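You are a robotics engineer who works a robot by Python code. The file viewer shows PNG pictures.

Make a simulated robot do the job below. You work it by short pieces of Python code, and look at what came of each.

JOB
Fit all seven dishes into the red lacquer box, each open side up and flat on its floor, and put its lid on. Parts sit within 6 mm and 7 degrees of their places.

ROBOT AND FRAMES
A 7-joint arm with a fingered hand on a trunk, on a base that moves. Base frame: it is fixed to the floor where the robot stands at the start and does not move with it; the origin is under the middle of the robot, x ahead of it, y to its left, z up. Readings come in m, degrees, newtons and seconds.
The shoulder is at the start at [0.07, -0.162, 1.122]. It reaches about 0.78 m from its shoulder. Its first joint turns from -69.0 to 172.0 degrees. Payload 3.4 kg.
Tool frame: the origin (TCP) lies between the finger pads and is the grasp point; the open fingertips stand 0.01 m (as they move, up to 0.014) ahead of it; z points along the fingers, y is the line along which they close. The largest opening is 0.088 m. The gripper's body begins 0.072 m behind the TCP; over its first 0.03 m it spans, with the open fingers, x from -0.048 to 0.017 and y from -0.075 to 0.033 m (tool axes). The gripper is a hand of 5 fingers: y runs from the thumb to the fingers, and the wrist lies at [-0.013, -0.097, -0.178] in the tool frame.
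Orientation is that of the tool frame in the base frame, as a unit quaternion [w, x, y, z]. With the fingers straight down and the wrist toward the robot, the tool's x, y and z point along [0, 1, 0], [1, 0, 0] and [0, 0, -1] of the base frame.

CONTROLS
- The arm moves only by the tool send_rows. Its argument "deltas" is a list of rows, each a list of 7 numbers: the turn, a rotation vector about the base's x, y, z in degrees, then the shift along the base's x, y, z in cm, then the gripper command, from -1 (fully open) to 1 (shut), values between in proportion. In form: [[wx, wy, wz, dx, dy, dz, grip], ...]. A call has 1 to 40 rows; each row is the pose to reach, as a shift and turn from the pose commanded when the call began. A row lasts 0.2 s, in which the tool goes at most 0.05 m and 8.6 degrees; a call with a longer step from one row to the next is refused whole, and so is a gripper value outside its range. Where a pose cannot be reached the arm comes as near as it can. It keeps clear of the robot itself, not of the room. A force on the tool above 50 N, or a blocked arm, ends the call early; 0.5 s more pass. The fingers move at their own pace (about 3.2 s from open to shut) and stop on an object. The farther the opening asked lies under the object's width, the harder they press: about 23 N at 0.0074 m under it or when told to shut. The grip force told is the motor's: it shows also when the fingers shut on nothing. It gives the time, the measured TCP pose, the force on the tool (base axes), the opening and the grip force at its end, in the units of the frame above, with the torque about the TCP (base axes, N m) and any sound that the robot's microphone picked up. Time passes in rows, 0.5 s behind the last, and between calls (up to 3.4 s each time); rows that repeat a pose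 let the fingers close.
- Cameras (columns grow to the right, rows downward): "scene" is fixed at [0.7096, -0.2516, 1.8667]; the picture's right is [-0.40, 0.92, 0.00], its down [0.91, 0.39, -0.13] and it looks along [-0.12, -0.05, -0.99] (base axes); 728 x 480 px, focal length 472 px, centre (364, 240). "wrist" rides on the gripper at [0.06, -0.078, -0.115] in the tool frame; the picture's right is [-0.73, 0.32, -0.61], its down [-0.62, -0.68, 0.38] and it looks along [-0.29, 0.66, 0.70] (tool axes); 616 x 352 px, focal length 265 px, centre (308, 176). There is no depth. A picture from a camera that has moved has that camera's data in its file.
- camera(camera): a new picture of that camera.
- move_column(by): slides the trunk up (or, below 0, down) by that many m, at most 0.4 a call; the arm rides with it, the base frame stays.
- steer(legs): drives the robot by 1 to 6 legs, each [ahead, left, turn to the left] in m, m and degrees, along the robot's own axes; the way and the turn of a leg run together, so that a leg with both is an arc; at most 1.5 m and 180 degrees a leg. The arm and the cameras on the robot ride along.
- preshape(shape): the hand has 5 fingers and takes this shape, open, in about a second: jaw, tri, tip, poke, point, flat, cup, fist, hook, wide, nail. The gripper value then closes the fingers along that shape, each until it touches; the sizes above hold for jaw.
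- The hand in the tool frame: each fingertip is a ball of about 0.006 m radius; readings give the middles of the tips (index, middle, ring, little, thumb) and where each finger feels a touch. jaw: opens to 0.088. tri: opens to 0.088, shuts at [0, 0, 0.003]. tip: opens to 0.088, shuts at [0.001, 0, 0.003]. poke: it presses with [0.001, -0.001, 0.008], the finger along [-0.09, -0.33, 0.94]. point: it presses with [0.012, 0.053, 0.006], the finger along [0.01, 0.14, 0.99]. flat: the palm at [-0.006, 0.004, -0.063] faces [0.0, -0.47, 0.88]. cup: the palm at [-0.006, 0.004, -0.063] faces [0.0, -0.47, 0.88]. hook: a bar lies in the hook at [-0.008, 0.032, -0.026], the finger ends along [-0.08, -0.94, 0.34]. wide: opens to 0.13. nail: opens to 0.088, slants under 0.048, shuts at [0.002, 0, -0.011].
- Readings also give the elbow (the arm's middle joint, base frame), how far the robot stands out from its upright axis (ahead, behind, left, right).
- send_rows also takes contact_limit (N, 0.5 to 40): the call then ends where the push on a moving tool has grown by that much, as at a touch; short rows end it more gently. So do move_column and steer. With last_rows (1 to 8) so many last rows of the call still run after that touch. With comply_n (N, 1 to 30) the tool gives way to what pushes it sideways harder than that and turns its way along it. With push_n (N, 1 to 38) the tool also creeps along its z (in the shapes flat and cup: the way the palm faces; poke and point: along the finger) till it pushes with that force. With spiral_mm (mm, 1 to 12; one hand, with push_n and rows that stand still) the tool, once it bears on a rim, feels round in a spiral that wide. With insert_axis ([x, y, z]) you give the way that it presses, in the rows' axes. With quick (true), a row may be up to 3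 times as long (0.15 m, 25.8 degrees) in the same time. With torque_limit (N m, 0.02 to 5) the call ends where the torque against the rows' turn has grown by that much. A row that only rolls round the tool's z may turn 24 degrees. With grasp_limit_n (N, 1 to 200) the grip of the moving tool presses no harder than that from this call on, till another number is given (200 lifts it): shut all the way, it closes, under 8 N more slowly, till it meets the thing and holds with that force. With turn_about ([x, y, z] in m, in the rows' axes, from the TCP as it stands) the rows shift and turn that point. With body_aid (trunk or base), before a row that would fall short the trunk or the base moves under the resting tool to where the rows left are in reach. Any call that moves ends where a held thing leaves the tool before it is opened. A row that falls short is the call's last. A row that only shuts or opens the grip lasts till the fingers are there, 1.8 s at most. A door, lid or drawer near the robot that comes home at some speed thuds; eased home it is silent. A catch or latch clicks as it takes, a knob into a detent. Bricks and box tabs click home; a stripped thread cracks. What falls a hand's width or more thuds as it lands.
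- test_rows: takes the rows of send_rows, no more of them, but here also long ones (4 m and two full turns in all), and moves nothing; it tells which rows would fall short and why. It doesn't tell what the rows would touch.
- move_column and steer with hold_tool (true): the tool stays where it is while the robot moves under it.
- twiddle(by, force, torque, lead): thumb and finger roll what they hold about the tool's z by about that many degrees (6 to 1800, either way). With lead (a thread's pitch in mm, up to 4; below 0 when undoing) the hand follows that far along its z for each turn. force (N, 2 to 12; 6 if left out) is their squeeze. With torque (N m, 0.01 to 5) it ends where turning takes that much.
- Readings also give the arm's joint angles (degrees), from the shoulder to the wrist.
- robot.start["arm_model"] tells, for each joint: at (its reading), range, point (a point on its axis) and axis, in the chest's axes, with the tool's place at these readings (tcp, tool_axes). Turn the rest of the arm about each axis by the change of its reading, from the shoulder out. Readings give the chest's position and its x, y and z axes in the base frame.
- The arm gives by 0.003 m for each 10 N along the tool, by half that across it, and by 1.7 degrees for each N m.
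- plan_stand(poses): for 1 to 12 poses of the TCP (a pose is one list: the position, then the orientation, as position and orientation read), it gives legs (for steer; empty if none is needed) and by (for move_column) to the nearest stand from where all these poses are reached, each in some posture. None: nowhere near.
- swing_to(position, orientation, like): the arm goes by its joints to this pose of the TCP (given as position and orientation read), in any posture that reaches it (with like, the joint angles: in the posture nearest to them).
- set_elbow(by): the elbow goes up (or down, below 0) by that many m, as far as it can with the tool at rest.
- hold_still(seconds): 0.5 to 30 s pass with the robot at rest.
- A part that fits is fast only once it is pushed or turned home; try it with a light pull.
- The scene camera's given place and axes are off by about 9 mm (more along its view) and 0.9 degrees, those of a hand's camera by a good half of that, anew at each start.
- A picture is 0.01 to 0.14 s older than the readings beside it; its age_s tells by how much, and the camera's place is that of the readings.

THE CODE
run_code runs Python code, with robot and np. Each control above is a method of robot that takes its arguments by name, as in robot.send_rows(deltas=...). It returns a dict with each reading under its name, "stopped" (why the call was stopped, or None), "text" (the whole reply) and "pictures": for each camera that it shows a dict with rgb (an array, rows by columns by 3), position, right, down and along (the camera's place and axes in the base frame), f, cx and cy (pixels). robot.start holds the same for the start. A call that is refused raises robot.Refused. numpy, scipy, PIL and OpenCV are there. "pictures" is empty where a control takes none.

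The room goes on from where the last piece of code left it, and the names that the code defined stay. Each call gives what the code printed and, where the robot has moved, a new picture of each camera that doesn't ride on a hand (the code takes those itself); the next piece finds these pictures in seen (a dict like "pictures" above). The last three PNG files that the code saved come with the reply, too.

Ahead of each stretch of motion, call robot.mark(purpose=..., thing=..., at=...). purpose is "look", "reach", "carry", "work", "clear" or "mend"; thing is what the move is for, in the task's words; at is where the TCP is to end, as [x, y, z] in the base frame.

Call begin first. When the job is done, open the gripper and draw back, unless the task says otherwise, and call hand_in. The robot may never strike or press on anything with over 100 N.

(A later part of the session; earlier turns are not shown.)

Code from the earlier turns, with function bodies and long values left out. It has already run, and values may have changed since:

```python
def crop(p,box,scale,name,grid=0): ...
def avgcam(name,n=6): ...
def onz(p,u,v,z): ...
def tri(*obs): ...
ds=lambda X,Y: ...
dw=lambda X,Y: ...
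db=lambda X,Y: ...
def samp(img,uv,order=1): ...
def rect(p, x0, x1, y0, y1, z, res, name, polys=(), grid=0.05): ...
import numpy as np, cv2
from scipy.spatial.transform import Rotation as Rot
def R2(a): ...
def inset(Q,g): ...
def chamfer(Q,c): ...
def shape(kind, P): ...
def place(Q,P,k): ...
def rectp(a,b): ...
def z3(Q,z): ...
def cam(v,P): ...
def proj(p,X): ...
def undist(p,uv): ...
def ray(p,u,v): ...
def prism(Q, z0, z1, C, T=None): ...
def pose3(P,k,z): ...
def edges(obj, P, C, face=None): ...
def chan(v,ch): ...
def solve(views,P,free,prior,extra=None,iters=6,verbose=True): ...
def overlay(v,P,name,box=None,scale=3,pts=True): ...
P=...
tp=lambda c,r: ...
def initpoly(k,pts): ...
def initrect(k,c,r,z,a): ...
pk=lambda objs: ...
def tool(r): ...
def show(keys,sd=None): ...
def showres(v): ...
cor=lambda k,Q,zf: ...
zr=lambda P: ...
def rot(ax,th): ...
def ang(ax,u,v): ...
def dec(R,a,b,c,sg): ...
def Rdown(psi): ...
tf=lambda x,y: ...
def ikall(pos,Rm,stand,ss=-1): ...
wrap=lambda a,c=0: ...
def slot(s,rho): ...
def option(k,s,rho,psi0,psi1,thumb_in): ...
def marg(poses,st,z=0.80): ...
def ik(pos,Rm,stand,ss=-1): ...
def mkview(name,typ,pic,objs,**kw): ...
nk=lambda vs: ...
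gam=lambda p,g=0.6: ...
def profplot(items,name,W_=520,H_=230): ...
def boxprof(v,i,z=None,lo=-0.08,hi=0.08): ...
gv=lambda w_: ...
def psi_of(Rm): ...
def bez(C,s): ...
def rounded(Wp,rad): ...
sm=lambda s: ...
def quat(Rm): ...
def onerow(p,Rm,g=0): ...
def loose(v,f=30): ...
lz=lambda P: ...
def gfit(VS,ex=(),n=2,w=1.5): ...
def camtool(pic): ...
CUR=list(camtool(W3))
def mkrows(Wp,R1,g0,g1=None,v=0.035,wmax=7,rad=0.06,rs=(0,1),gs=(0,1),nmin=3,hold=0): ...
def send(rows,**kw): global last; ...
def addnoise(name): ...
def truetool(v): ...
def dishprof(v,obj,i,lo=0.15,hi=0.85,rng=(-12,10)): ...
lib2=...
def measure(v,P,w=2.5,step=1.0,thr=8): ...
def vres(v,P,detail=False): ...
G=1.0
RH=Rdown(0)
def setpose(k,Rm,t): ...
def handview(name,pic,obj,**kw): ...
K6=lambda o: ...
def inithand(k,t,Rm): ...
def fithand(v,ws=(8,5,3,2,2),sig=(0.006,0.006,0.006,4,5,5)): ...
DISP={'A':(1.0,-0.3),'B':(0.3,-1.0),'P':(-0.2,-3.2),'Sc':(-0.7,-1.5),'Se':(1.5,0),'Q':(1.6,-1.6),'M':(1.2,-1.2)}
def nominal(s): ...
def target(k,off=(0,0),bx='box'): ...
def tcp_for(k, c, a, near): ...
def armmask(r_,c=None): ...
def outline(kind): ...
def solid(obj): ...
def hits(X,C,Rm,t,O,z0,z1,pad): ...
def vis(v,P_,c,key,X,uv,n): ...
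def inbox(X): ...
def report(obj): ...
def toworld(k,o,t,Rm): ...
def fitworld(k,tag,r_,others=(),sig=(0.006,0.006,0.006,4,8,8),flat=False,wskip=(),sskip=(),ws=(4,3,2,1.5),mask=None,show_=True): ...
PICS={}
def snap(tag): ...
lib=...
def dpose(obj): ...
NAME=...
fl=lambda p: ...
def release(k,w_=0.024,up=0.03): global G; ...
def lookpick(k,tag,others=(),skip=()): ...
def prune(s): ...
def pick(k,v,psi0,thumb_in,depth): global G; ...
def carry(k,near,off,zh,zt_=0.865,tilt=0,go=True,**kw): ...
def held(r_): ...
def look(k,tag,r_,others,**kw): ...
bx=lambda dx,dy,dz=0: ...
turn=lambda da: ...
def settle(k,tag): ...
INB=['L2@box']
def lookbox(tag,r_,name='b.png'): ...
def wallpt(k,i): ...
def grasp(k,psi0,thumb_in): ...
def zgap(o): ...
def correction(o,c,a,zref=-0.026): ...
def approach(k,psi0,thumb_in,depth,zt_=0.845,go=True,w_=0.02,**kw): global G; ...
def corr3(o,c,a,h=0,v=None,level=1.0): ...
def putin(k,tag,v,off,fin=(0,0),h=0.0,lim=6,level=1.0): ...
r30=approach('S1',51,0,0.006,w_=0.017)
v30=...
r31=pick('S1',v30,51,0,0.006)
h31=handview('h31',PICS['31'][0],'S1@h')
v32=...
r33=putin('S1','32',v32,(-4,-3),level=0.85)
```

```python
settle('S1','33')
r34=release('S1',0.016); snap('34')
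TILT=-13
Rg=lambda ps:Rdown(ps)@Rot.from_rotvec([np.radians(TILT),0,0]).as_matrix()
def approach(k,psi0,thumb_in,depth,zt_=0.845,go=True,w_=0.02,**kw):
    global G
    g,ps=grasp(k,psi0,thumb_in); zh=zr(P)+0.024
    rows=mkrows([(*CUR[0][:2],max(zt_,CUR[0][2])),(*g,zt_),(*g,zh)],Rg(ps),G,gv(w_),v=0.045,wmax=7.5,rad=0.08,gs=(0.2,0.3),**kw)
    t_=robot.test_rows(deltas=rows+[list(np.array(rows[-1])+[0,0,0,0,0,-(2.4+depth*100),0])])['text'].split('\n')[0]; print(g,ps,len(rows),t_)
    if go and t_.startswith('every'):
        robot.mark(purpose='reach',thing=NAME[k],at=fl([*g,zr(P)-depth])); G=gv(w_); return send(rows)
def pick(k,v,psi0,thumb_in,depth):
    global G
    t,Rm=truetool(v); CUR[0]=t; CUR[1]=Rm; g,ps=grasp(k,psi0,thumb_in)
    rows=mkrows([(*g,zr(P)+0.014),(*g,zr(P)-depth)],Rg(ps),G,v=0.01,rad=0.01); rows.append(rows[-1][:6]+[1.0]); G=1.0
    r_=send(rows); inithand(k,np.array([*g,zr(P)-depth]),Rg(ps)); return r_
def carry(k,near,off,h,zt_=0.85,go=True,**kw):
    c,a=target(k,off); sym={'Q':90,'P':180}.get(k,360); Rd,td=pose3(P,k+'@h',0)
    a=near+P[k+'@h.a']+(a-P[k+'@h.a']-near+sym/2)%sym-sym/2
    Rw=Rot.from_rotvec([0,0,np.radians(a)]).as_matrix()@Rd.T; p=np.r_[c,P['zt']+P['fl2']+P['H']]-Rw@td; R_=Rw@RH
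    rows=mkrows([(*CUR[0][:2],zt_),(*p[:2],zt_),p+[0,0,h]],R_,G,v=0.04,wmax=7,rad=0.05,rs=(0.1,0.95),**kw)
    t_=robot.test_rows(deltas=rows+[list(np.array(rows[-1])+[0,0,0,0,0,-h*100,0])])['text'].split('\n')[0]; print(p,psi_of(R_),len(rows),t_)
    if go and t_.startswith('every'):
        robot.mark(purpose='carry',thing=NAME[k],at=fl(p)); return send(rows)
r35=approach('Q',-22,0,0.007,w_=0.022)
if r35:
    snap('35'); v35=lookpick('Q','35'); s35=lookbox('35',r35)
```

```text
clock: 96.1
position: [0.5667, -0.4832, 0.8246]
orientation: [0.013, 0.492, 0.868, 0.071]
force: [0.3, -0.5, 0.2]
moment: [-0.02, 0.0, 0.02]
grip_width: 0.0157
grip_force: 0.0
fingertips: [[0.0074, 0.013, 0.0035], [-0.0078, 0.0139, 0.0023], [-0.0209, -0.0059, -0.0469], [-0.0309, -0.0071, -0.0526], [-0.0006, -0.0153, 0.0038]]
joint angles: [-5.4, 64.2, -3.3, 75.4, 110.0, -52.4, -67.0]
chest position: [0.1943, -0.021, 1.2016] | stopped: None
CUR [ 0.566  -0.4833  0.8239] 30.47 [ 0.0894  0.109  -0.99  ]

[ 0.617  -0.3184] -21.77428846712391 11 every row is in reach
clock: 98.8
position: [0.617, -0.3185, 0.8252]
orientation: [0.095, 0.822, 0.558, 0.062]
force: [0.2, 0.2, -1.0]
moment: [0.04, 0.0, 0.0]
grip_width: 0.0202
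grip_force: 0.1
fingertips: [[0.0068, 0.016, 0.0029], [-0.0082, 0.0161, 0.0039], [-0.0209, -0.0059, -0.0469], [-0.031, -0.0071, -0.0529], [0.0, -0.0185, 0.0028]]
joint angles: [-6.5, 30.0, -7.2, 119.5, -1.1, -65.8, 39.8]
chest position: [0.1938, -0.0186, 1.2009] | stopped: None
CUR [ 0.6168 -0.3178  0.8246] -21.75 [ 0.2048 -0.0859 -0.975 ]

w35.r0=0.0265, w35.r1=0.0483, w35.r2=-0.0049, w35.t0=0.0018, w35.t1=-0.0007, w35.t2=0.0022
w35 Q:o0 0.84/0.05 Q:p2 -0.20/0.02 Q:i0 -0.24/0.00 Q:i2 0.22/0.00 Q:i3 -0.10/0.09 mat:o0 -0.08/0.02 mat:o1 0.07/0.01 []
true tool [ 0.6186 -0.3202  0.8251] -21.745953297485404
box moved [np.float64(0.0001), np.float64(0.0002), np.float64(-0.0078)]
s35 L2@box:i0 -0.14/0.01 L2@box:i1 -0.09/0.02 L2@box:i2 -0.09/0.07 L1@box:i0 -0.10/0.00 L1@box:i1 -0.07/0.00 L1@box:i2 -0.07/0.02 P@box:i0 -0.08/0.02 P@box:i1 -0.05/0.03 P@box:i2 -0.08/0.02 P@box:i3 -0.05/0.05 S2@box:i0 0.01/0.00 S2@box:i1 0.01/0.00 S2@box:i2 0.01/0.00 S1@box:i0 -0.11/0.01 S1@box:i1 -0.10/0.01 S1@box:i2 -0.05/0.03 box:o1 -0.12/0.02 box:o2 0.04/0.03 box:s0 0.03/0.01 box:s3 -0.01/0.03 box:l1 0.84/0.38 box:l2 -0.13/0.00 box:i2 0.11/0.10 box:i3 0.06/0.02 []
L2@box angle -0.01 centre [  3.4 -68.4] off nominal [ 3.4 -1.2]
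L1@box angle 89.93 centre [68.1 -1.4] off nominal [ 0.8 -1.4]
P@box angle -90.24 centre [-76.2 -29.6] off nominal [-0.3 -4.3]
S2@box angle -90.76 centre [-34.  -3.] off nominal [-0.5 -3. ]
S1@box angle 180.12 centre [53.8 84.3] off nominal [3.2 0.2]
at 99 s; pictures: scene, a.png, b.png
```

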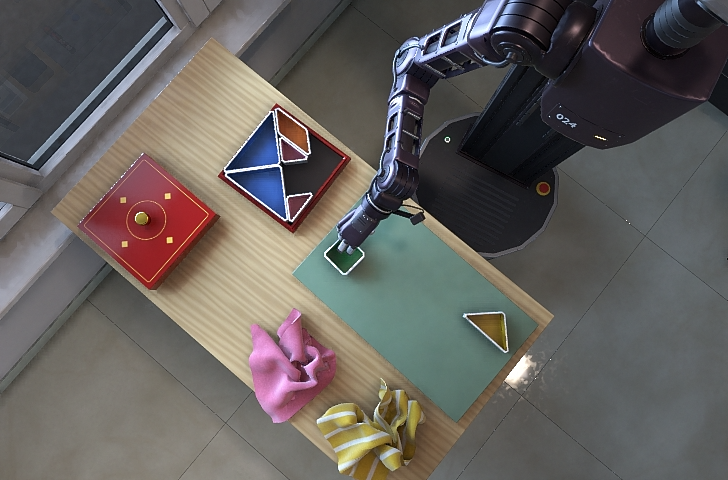

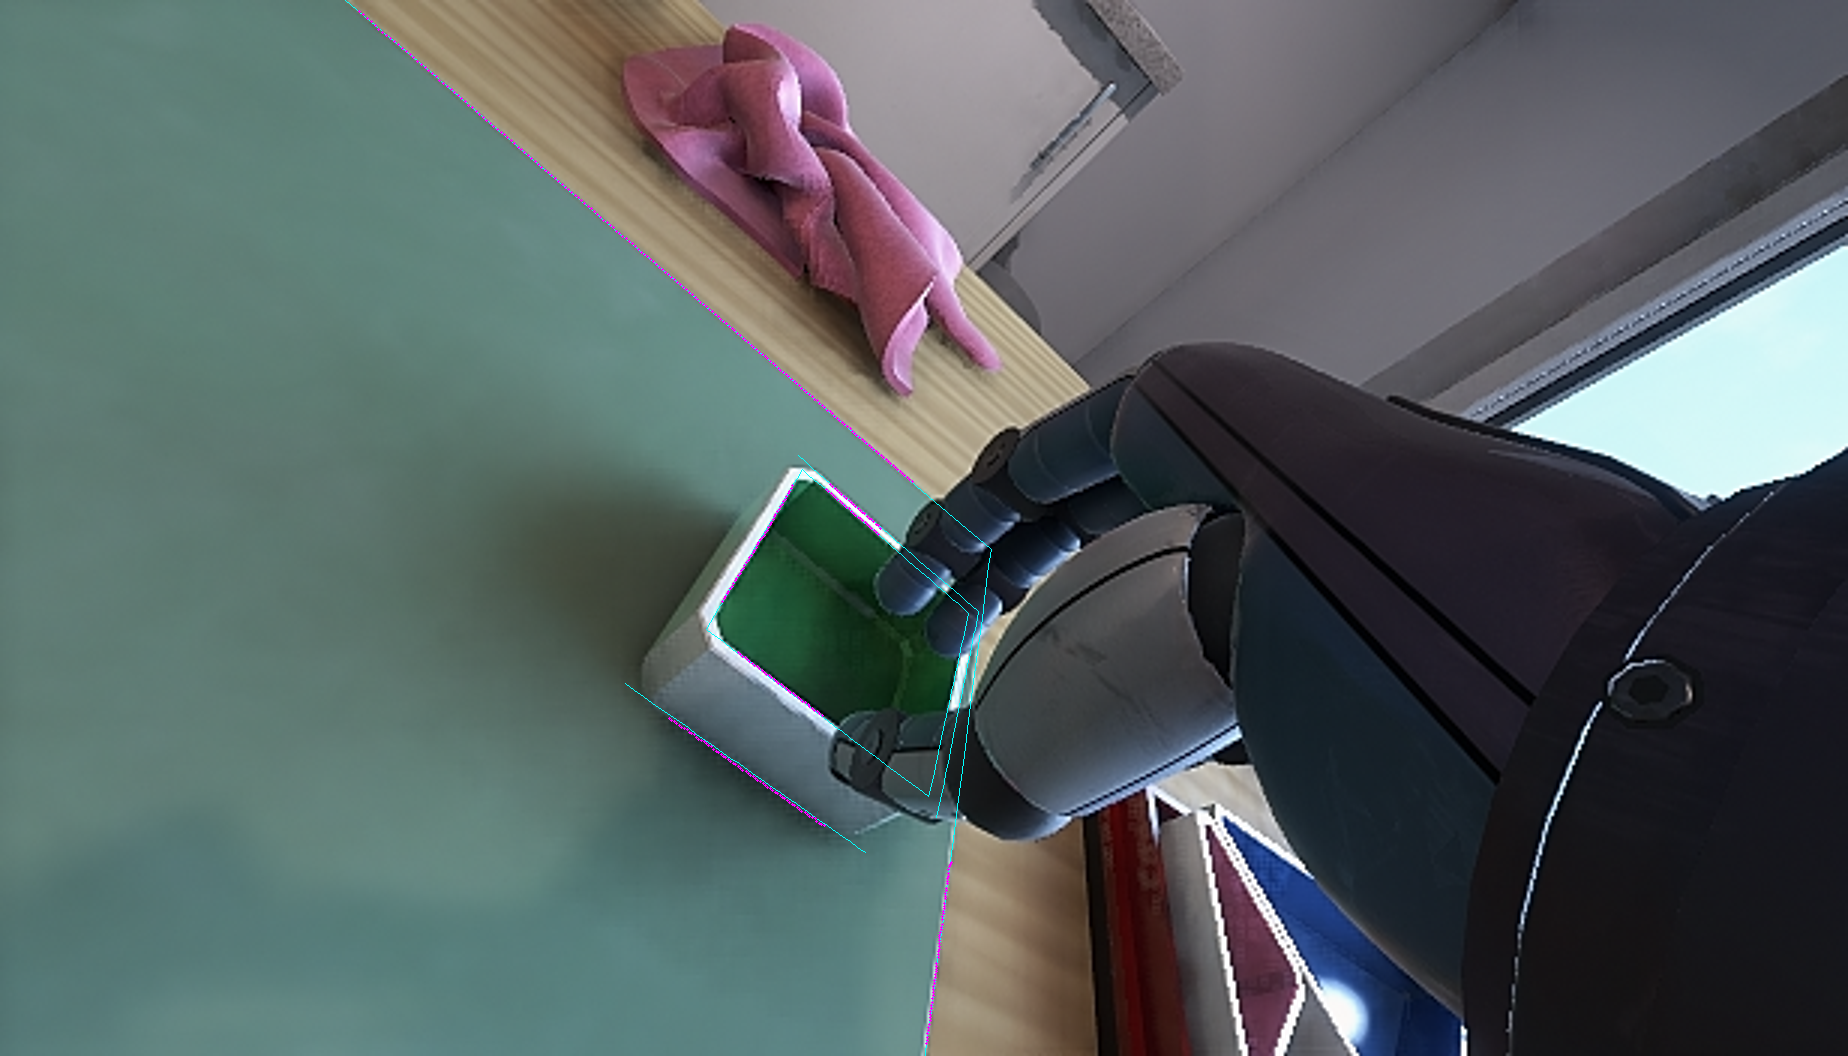

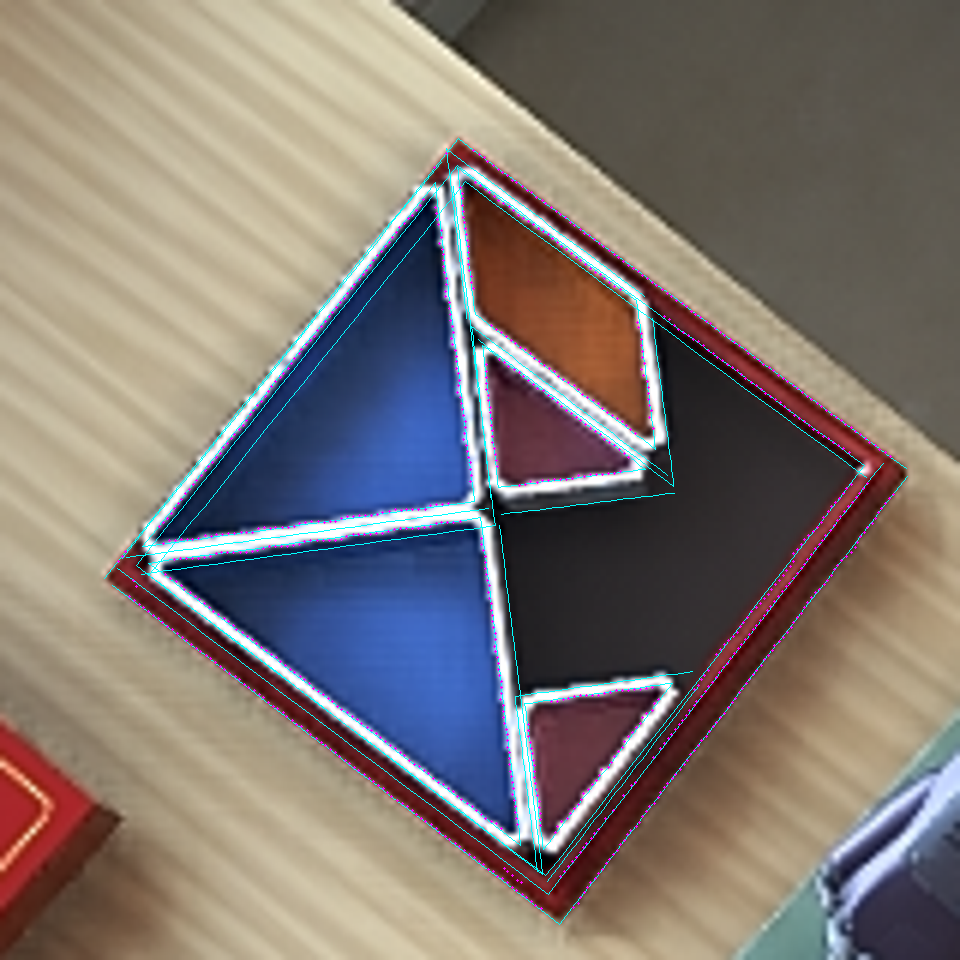

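```python
DISP['Q']=(2.2,-2.2)
r36=pick('Q',v35,-22,0,0.007); snap('36'); show(K6('Q@h'))
h36=handview('h36',PICS['36'][0],'Q@h'); fithand(h36,ws=(8,5,3,2,2),sig=(0.002,0.002,0.002,3,1,1)); overlay(h36,P,'c.png',None,2)
if held(r36):
    r37=carry('Q',-59,(-3,2.5),0.043)
    if r37: snap('37'); v37,s37=look('Q','37',r37,INB)
```

```text
clock: 102.0
position: [0.6147, -0.3163, 0.7926]
orientation: [0.096, 0.822, 0.558, 0.066]
force: [0.1, -0.8, -0.3]
moment: [0.0, 0.05, -0.01]
grip_width: 0.0
grip_force: 22.7
fingertips: [[0.0058, 0.0063, 0.0029], [-0.0067, 0.0047, 0.0031], [-0.0213, -0.0062, -0.0514], [-0.0303, -0.0056, -0.0559], [0.0009, -0.0044, 0.0022]]
touch: [[0.0067, 0.0026, 0.003], [-0.006, 0.0014, 0.0016], -, -, [0.0005, -0.0019, 0.003]]
joint angles: [-8.3, 27.8, -7.9, 114.1, -4.3, -58.8, 40.8]
chest position: [0.1937, -0.0186, 1.2009] | stopped: None
CUR [ 0.6165 -0.315   0.7932] -21.7 [ 0.2137 -0.0811 -0.9735]

Q@h.x=0.0326, Q@h.y=0.0000, Q@h.z=-0.0004, Q@h.a=-90.0000, Q@h.rx=0.0000, Q@h.ry=13.0000
Traceback (most recent call last):
  File "code54", line 4, in <module>
    h36=handview('h36',PICS['36'][0],'Q@h'); fithand(h36,ws=(8,5,3,2,2),sig=(0.002,0.002,0.002,3,1,1)); overlay(h36,P,'c.png',None,2)
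                                             ~~~~~~~^^^^^^^^^^^^^^^^^^^^^^^^^^^^^^^^^^^^^^^^^^^^^^^^^^
  File "code31", line 16, in fithand
    for w_ in ws: measure(v,P,w=w_); sd=solve([v],P,K6(o),PRx,iters=15,verbose=False)
                  ~~~~~~~^^^^^^^^^^
KeyError: 'Q@h:p3'
at 102 s; pictures: scene
```

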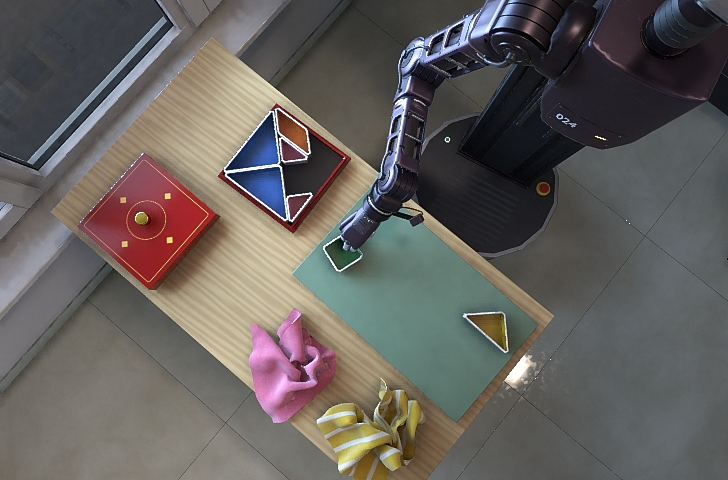

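```python
lib=lib.replace("if not f: del E[obj+(':o%d' if tn<-1 else ':p%d')%i]","if not f: E.pop(obj+(':o%d' if tn<-1 else ':p%d')%i,None)"); exec(lib); exec(lib2); open('lib.py','w').write(lib+lib2)
def coarse(v,o,angs=np.arange(-12,12.1,2),tilts=(0,)):
    # try turns about the pinch, keep the one with most edge support
    R0,t0=pose3(P,o,0); best=None; piv=np.array([0,0,-0.0025])
    for da in angs:
      for dt in tilts:
        for dx in(-0.0015,0,0.0015):
            dR=Rot.from_rotvec([0,np.radians(dt),0]).as_matrix()@Rot.from_rotvec(np.radians(da)*R0[:,2]).as_matrix(); setpose(o,dR@R0,piv+dR@(t0-piv)+[dx,0,0]); measure(v,P,w=3,thr=20)
            sc=sum(len(q) for q,f in v['obs'].values())
            if best is None or sc>best[0]: best=(sc,da,dt,dx,pose3(P,o,0))
    setpose(o,*best[4]); print('coarse',best[:4])
coarse(h36,'Q@h'); fithand(h36,ws=(4,3,2,2),sig=(0.002,0.002,0.002,3,1.5,1.5)); overlay(h36,P,'c.png',None,3); crop(PICS['36'][1],(300,200,400,300),8,'b.png')
```

```text
coarse (94, np.float64(0.0), 0, 0)
Q@h.x=0.0272(0.0007), Q@h.y=-0.0058(0.0003), Q@h.z=0.0055(0.0008), Q@h.a=-102.9350(0.1798), Q@h.rx=0.3909(0.3151), Q@h.ry=14.8526(0.3553)
h36 Q@h:o0 0.44/0.02 Q@h:o3 -0.31/0.04 Q@h:p2 0.10/0.02 Q@h:i0 -0.25/0.04 Q@h:i2 -0.05/0.11 Q@h:i3 0.29/0.05 []
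at 102 s; pictures: c.png, b.png
```

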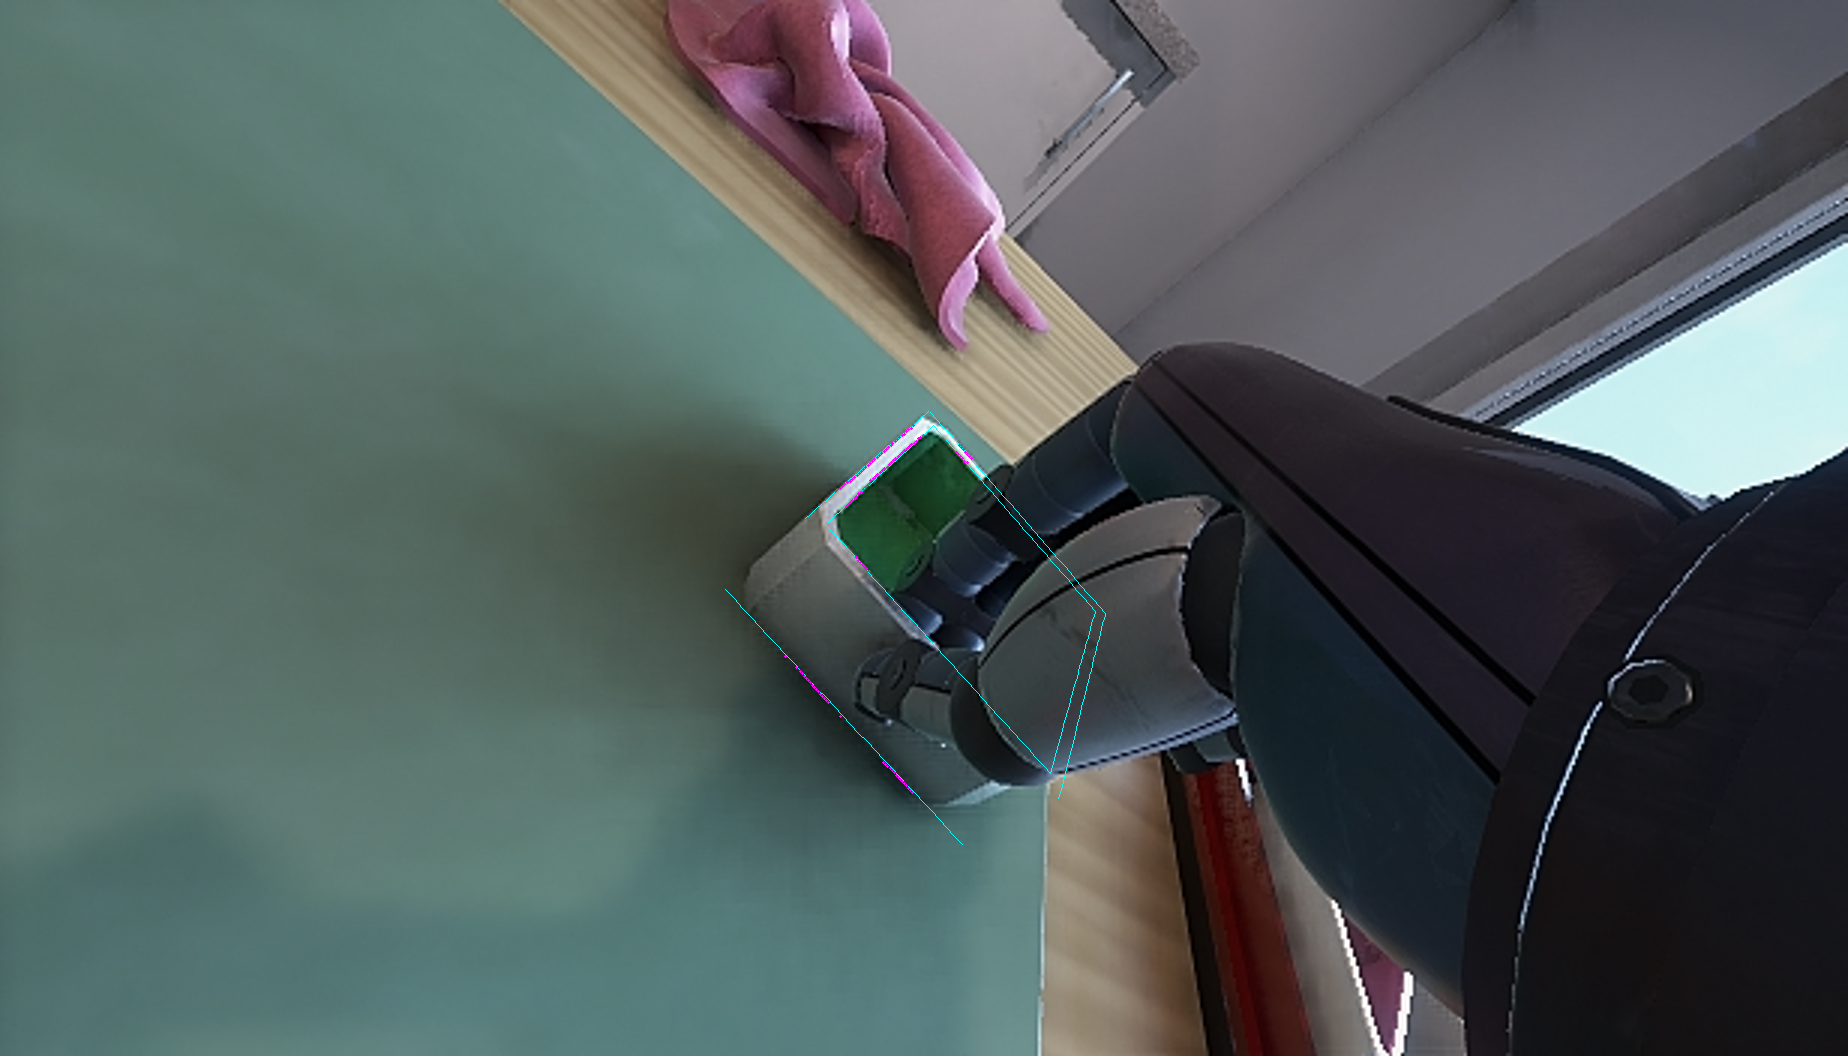

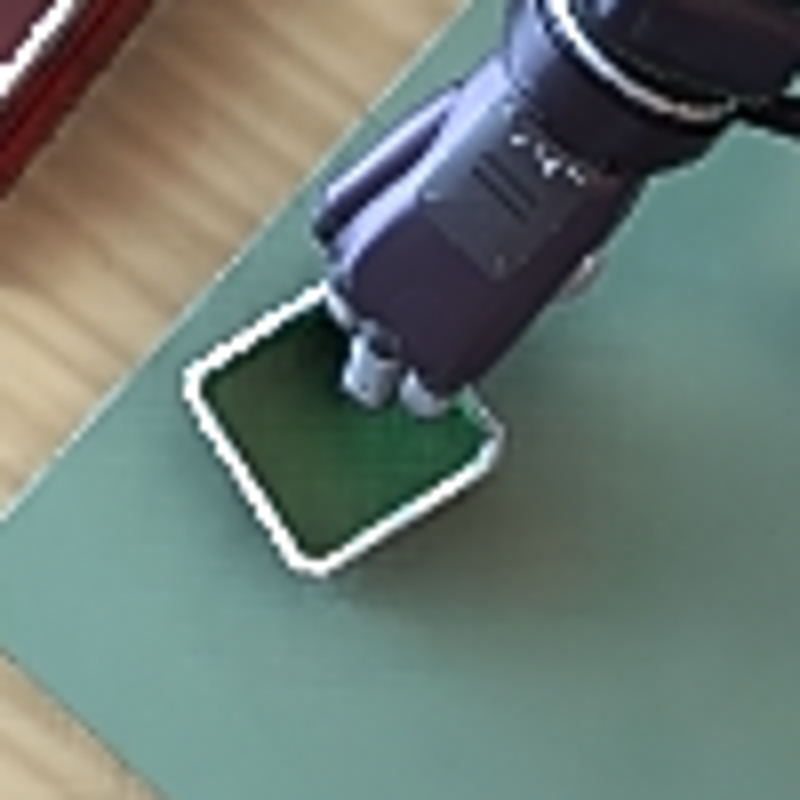

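```python
P.update({'Q@h.x':0.0335,'Q@h.y':-0.006,'Q@h.z':0.0,'Q@h.a':-99,'Q@h.rx':0,'Q@h.ry':14})
def look(k,tag,r_,others,**kw):
    h=handview('h'+tag,PICS[tag][0],k+'@h')
    if kw.pop('search',False): coarse(h,k+'@h',tilts=(-6,-3,0,3,6))
    fithand(h,ws=(6,4,3,2,2),sig=(0.001,0.002,0.001,4,4,4)); toworld(k,k+'@'+tag,*CUR)
    v,s=fitworld(k,tag,r_,list(others)+['mat'],**kw)
    t,Rm=truetool(v); Rd,td=dpose(k+'@'+tag); setpose(k+'@h',RH@Rm.T@Rd,RH@Rm.T@(td-t)); show(K6(k+'@h'))
    return v,s
r37=carry('Q',-52,(-3,2.5),0.043)
if r37: snap('37'); v37,s37=look('Q','37',r37,INB,search=True)
```

```text
[ 0.5062 -0.4662  0.7919] -49.90142247212439 9 every row is in reach
clock: 105.0
position: [0.5055, -0.4685, 0.8348]
orientation: [0.115, 0.933, 0.339, 0.042]
force: [-0.4, 0.0, -0.7]
moment: [0.01, 0.03, 0.04]
grip_width: 0.0
grip_force: 22.4
fingertips: [[0.0073, 0.0061, 0.003], [-0.0083, 0.0039, 0.0028], [-0.021, -0.0032, -0.0542], [-0.0313, -0.0041, -0.0589], [0.0009, -0.0044, 0.0022]]
touch: [[0.0072, 0.0026, 0.0016], [-0.0077, 0.0015, 0.0022], -, -, [0.001, -0.002, 0.0026]]
joint angles: [-25.6, 30.3, 18.9, 122.7, -2.9, -67.0, 51.5]
chest position: [0.1929, -0.0199, 1.2019] | stopped: None
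CUR [ 0.5052 -0.4687  0.8344] -50.2 [ 0.1554 -0.1828 -0.9708]

coarse (113, np.float64(8.0), 3, -0.0015)
Q@h.x=0.0322(0.0007), Q@h.y=-0.0039(0.0003), Q@h.z=-0.0021(0.0007), Q@h.a=-98.4341(0.2595), Q@h.rx=1.5875(0.7772), Q@h.ry=18.5794(0.3207)
h37 Q@h:p2 0.30/0.05 Q@h:i0 -0.01/0.05 Q@h:i2 -0.40/0.04 Q@h:i3 -0.06/0.01 []
Q@37.x=0.5223(0.0002), Q@37.y=-0.4977(0.0003), Q@37.z=0.8406(0.0003), Q@37.a=-148.5799(0.2093), Q@37.rx=3.9553(0.3244), Q@37.ry=2.5062(0.5332), w37.r0=-0.0473(0.0604), w37.r1=0.1637(0.0541), w37.r2=-0.0610(0.0259), w37.t0=0.0010(0.0002), w37.t1=-0.0001(0.0003), w37.t2=-0.0001(0.0002)
w37 Q@37:p2 0.26/0.07 Q@37:i0 0.00/0.12 Q@37:i2 -0.31/0.02 Q@37:i3 0.23/0.01 box:o2 0.11/0.04 box:s3 -0.57/0.06 box:l2 -0.87/0.13 L2@box:p0 -0.01/0.02 L2@box:i0 0.06/0.03 L2@box:i2 -0.27/0.13 L1@box:p0 -0.27/0.10 L1@box:i0 -0.03/0.06 L1@box:i1 -0.15/0.03 P@box:o0 -0.30/0.12 P@box:o2 -0.14/0.01 P@box:p1 -0.04/0.04 P@box:i0 0.01/0.40 P@box:i1 -0.11/0.09 P@box:i2 0.09/0.06 P@box:i3 0.19/0.09 S2@box:o2 -0.04/0.06 S2@box:i0 0.17/0.13 S1@box:o1 0.37/0.11 S1@box:p2 -0.25/0.02 S1@box:i0 0.34/0.12 S1@box:i1 0.07/0.01 S1@box:i2 0.13/0.11 mat:o0 0.28/0.18 mat:o1 0.29/0.05 []
s37 Q@37:o1 0.09/0.00 Q@37:o2 0.17/0.06 Q@37:i1 -0.03/0.07 Q@37:i2 -0.14/0.04 Q@37:i3 -0.09/0.01 []
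Q@37 angle in box -134.68 centre [-0.4 48.1] target [ 2.2 48.4]
[[  3.   93.5  80.1   1.4  94.9  54.4]
 [ -4.   93.4  80.5  -5.6  94.9  54.8]
 [-45.7  51.3  80.6 -47.2  52.8  54.9]
 [-45.6  44.3  80.2 -47.1  45.8  54.5]
 [ -3.7   2.8  75.4  -5.2   4.3  49.6]
 [  3.3   2.9  75.    1.8   4.3  49.2]
 [ 44.9  45.   74.9  43.4  46.4  49.2]
 [ 44.9  52.   75.3  43.4  53.4  49.5]]
Q@h.x=0.0333, Q@h.y=-0.0044, Q@h.z=-0.0029, Q@h.a=-98.4024, Q@h.rx=0.6316, Q@h.ry=18.5743
at 105 s; pictures: scene, a.png, b.png
```

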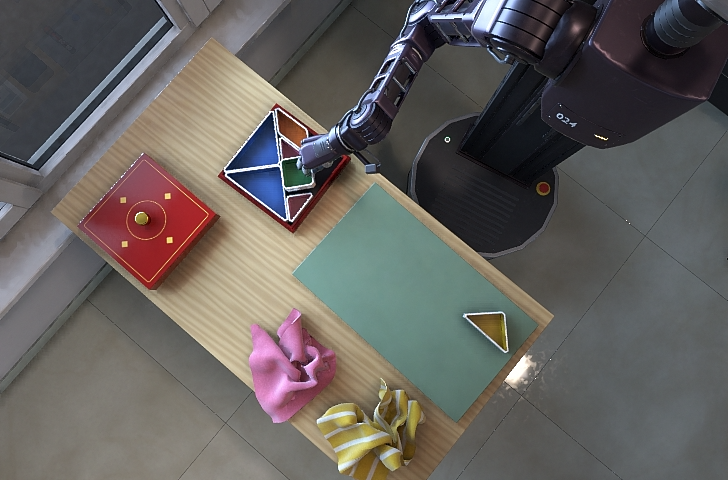

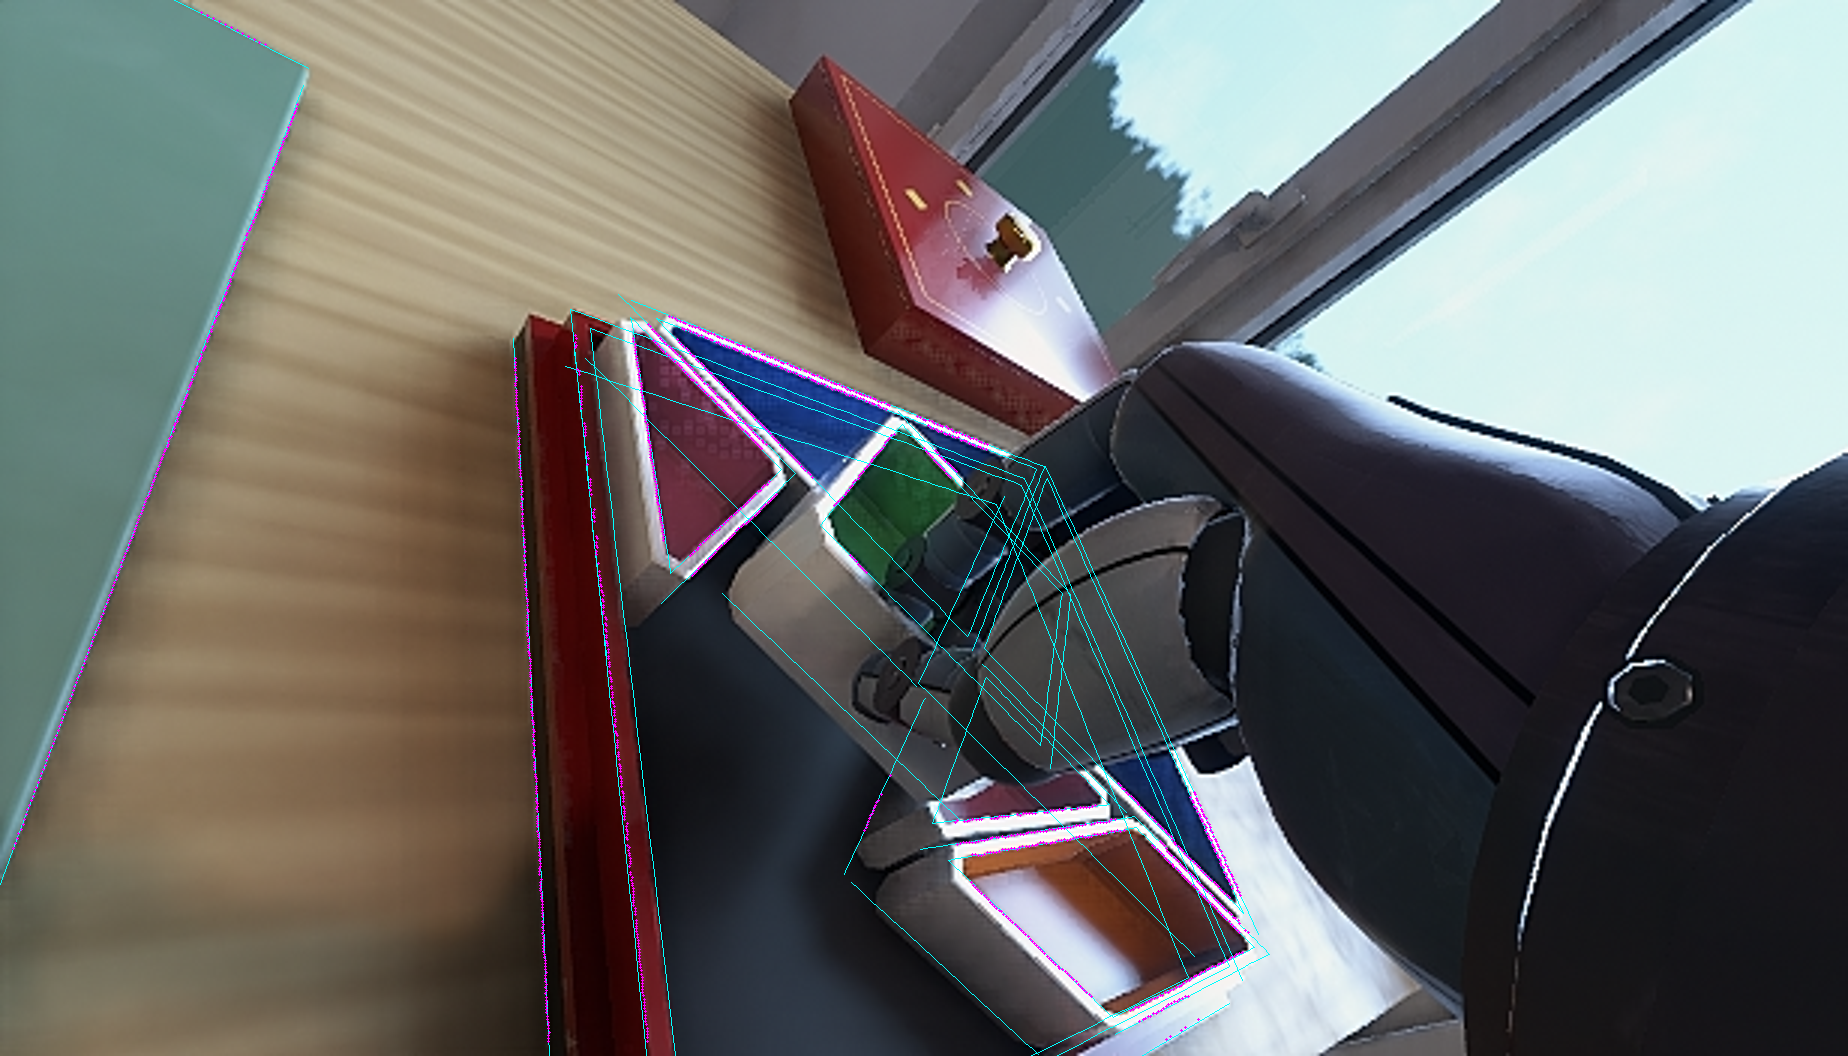

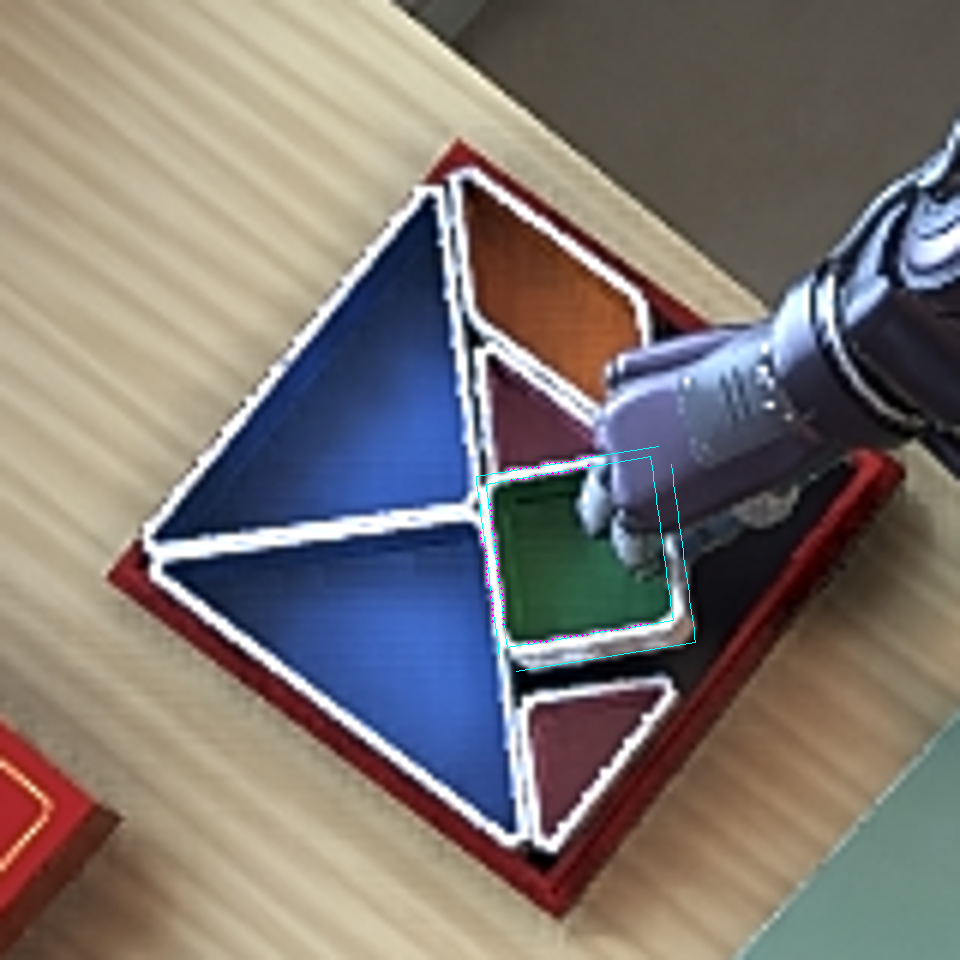

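```python
r38=putin('Q','37',v37,(-2.8,2.3),fin=(0.3,-0.3),level=0.8)
if r38: snap('38'); v38,s38=look('Q','38',r38,INB,search=True)
```

```text
move mm [  0.8   2.3 -42.8] [  3.1  -1.  -42.8]
every row is in reach
clock: 107.7
position: [0.509, -0.4679, 0.7925]
orientation: [0.145, 0.929, 0.337, 0.049]
force: [-1.6, 1.3, -0.2]
moment: [0.01, 0.03, -0.01]
grip_width: 0.0
grip_force: 23.2
fingertips: [[0.0073, 0.0061, 0.003], [-0.0083, 0.0039, 0.0028], [-0.021, -0.0032, -0.0542], [-0.0313, -0.0041, -0.0589], [0.0001, -0.0051, 0.0022]]
touch: [[0.0067, 0.0035, 0.0025], [-0.0071, 0.0008, 0.0023], -, -, [0.0002, -0.0021, 0.0032]]
joint angles: [-24.7, 24.8, 15.7, 114.7, -13.0, -56.3, 54.0]
chest position: [0.1928, -0.0194, 1.2019] | stopped: None
CUR [ 0.5098 -0.4679  0.7927] -49.98 [ 0.1887 -0.235  -0.9535]

coarse (92, np.float64(4.0), -3, -0.0015)
Q@h.x=0.0322(0.0007), Q@h.y=-0.0029(0.0003), Q@h.z=-0.0010(0.0007), Q@h.a=-96.3235(0.2399), Q@h.rx=1.0411(0.7816), Q@h.ry=16.6139(0.3450)
h38 Q@h:p2 0.28/0.05 Q@h:i0 -0.03/0.03 Q@h:i2 -1.08/0.17 Q@h:i3 -0.02/0.00 []
Q@38.x=0.5266(0.0002), Q@38.y=-0.4955(0.0003), Q@38.z=0.8021(0.0003), Q@38.a=-146.4217(0.1901), Q@38.rx=-1.2095(0.3683), Q@38.ry=0.0908(0.5896), w38.r0=-0.1062(0.0564), w38.r1=0.1437(0.0646), w38.r2=-0.0213(0.0408), w38.t0=0.0011(0.0002), w38.t1=0.0002(0.0002), w38.t2=0.0004(0.0002)
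w38 Q@38:p2 0.20/0.04 Q@38:i0 -0.00/0.01 Q@38:i2 -0.83/0.03 Q@38:i3 0.17/0.01 box:o2 0.27/0.06 box:l2 -1.12/0.13 L1@box:p0 -0.03/0.19 L1@box:i0 0.00/0.07 L1@box:i1 -0.26/0.00 P@box:o2 0.14/0.13 P@box:i0 0.00/0.22 P@box:i2 -0.62/0.12 P@box:i3 0.05/0.05 S1@box:o1 -0.33/0.00 S1@box:p2 -0.32/0.03 S1@box:i0 0.32/0.07 S1@box:i1 -0.11/0.05 S1@box:i2 0.19/0.05 mat:o0 0.68/0.03 []
s38 Q@38:o1 0.10/0.03 Q@38:o2 -0.06/0.00 Q@38:i1 -0.04/0.08 Q@38:i2 0.07/0.00 Q@38:i3 -0.08/0.02 []
Q@38 angle in box -132.52 centre [ 3.4 51.3] target [ 2.2 48.4]
[[  4.9  96.7  38.3   5.   96.2  12.5]
 [ -2.1  96.4  38.3  -2.   95.9  12.4]
 [-42.1  52.8  39.  -42.   52.3  13.2]
 [-41.8  45.8  39.2 -41.7  45.3  13.4]
 [  1.8   5.8  40.2   1.9   5.3  14.3]
 [  8.8   6.1  40.2   8.9   5.6  14.4]
 [ 48.8  49.8  39.4  48.9  49.2  13.6]
 [ 48.5  56.7  39.3  48.6  56.2  13.4]]
Q@h.x=0.0329, Q@h.y=-0.0032, Q@h.z=-0.0012, Q@h.a=-96.1257, Q@h.rx=-0.3810, Q@h.ry=16.6771
at 108 s; pictures: scene, a.png, b.png
```

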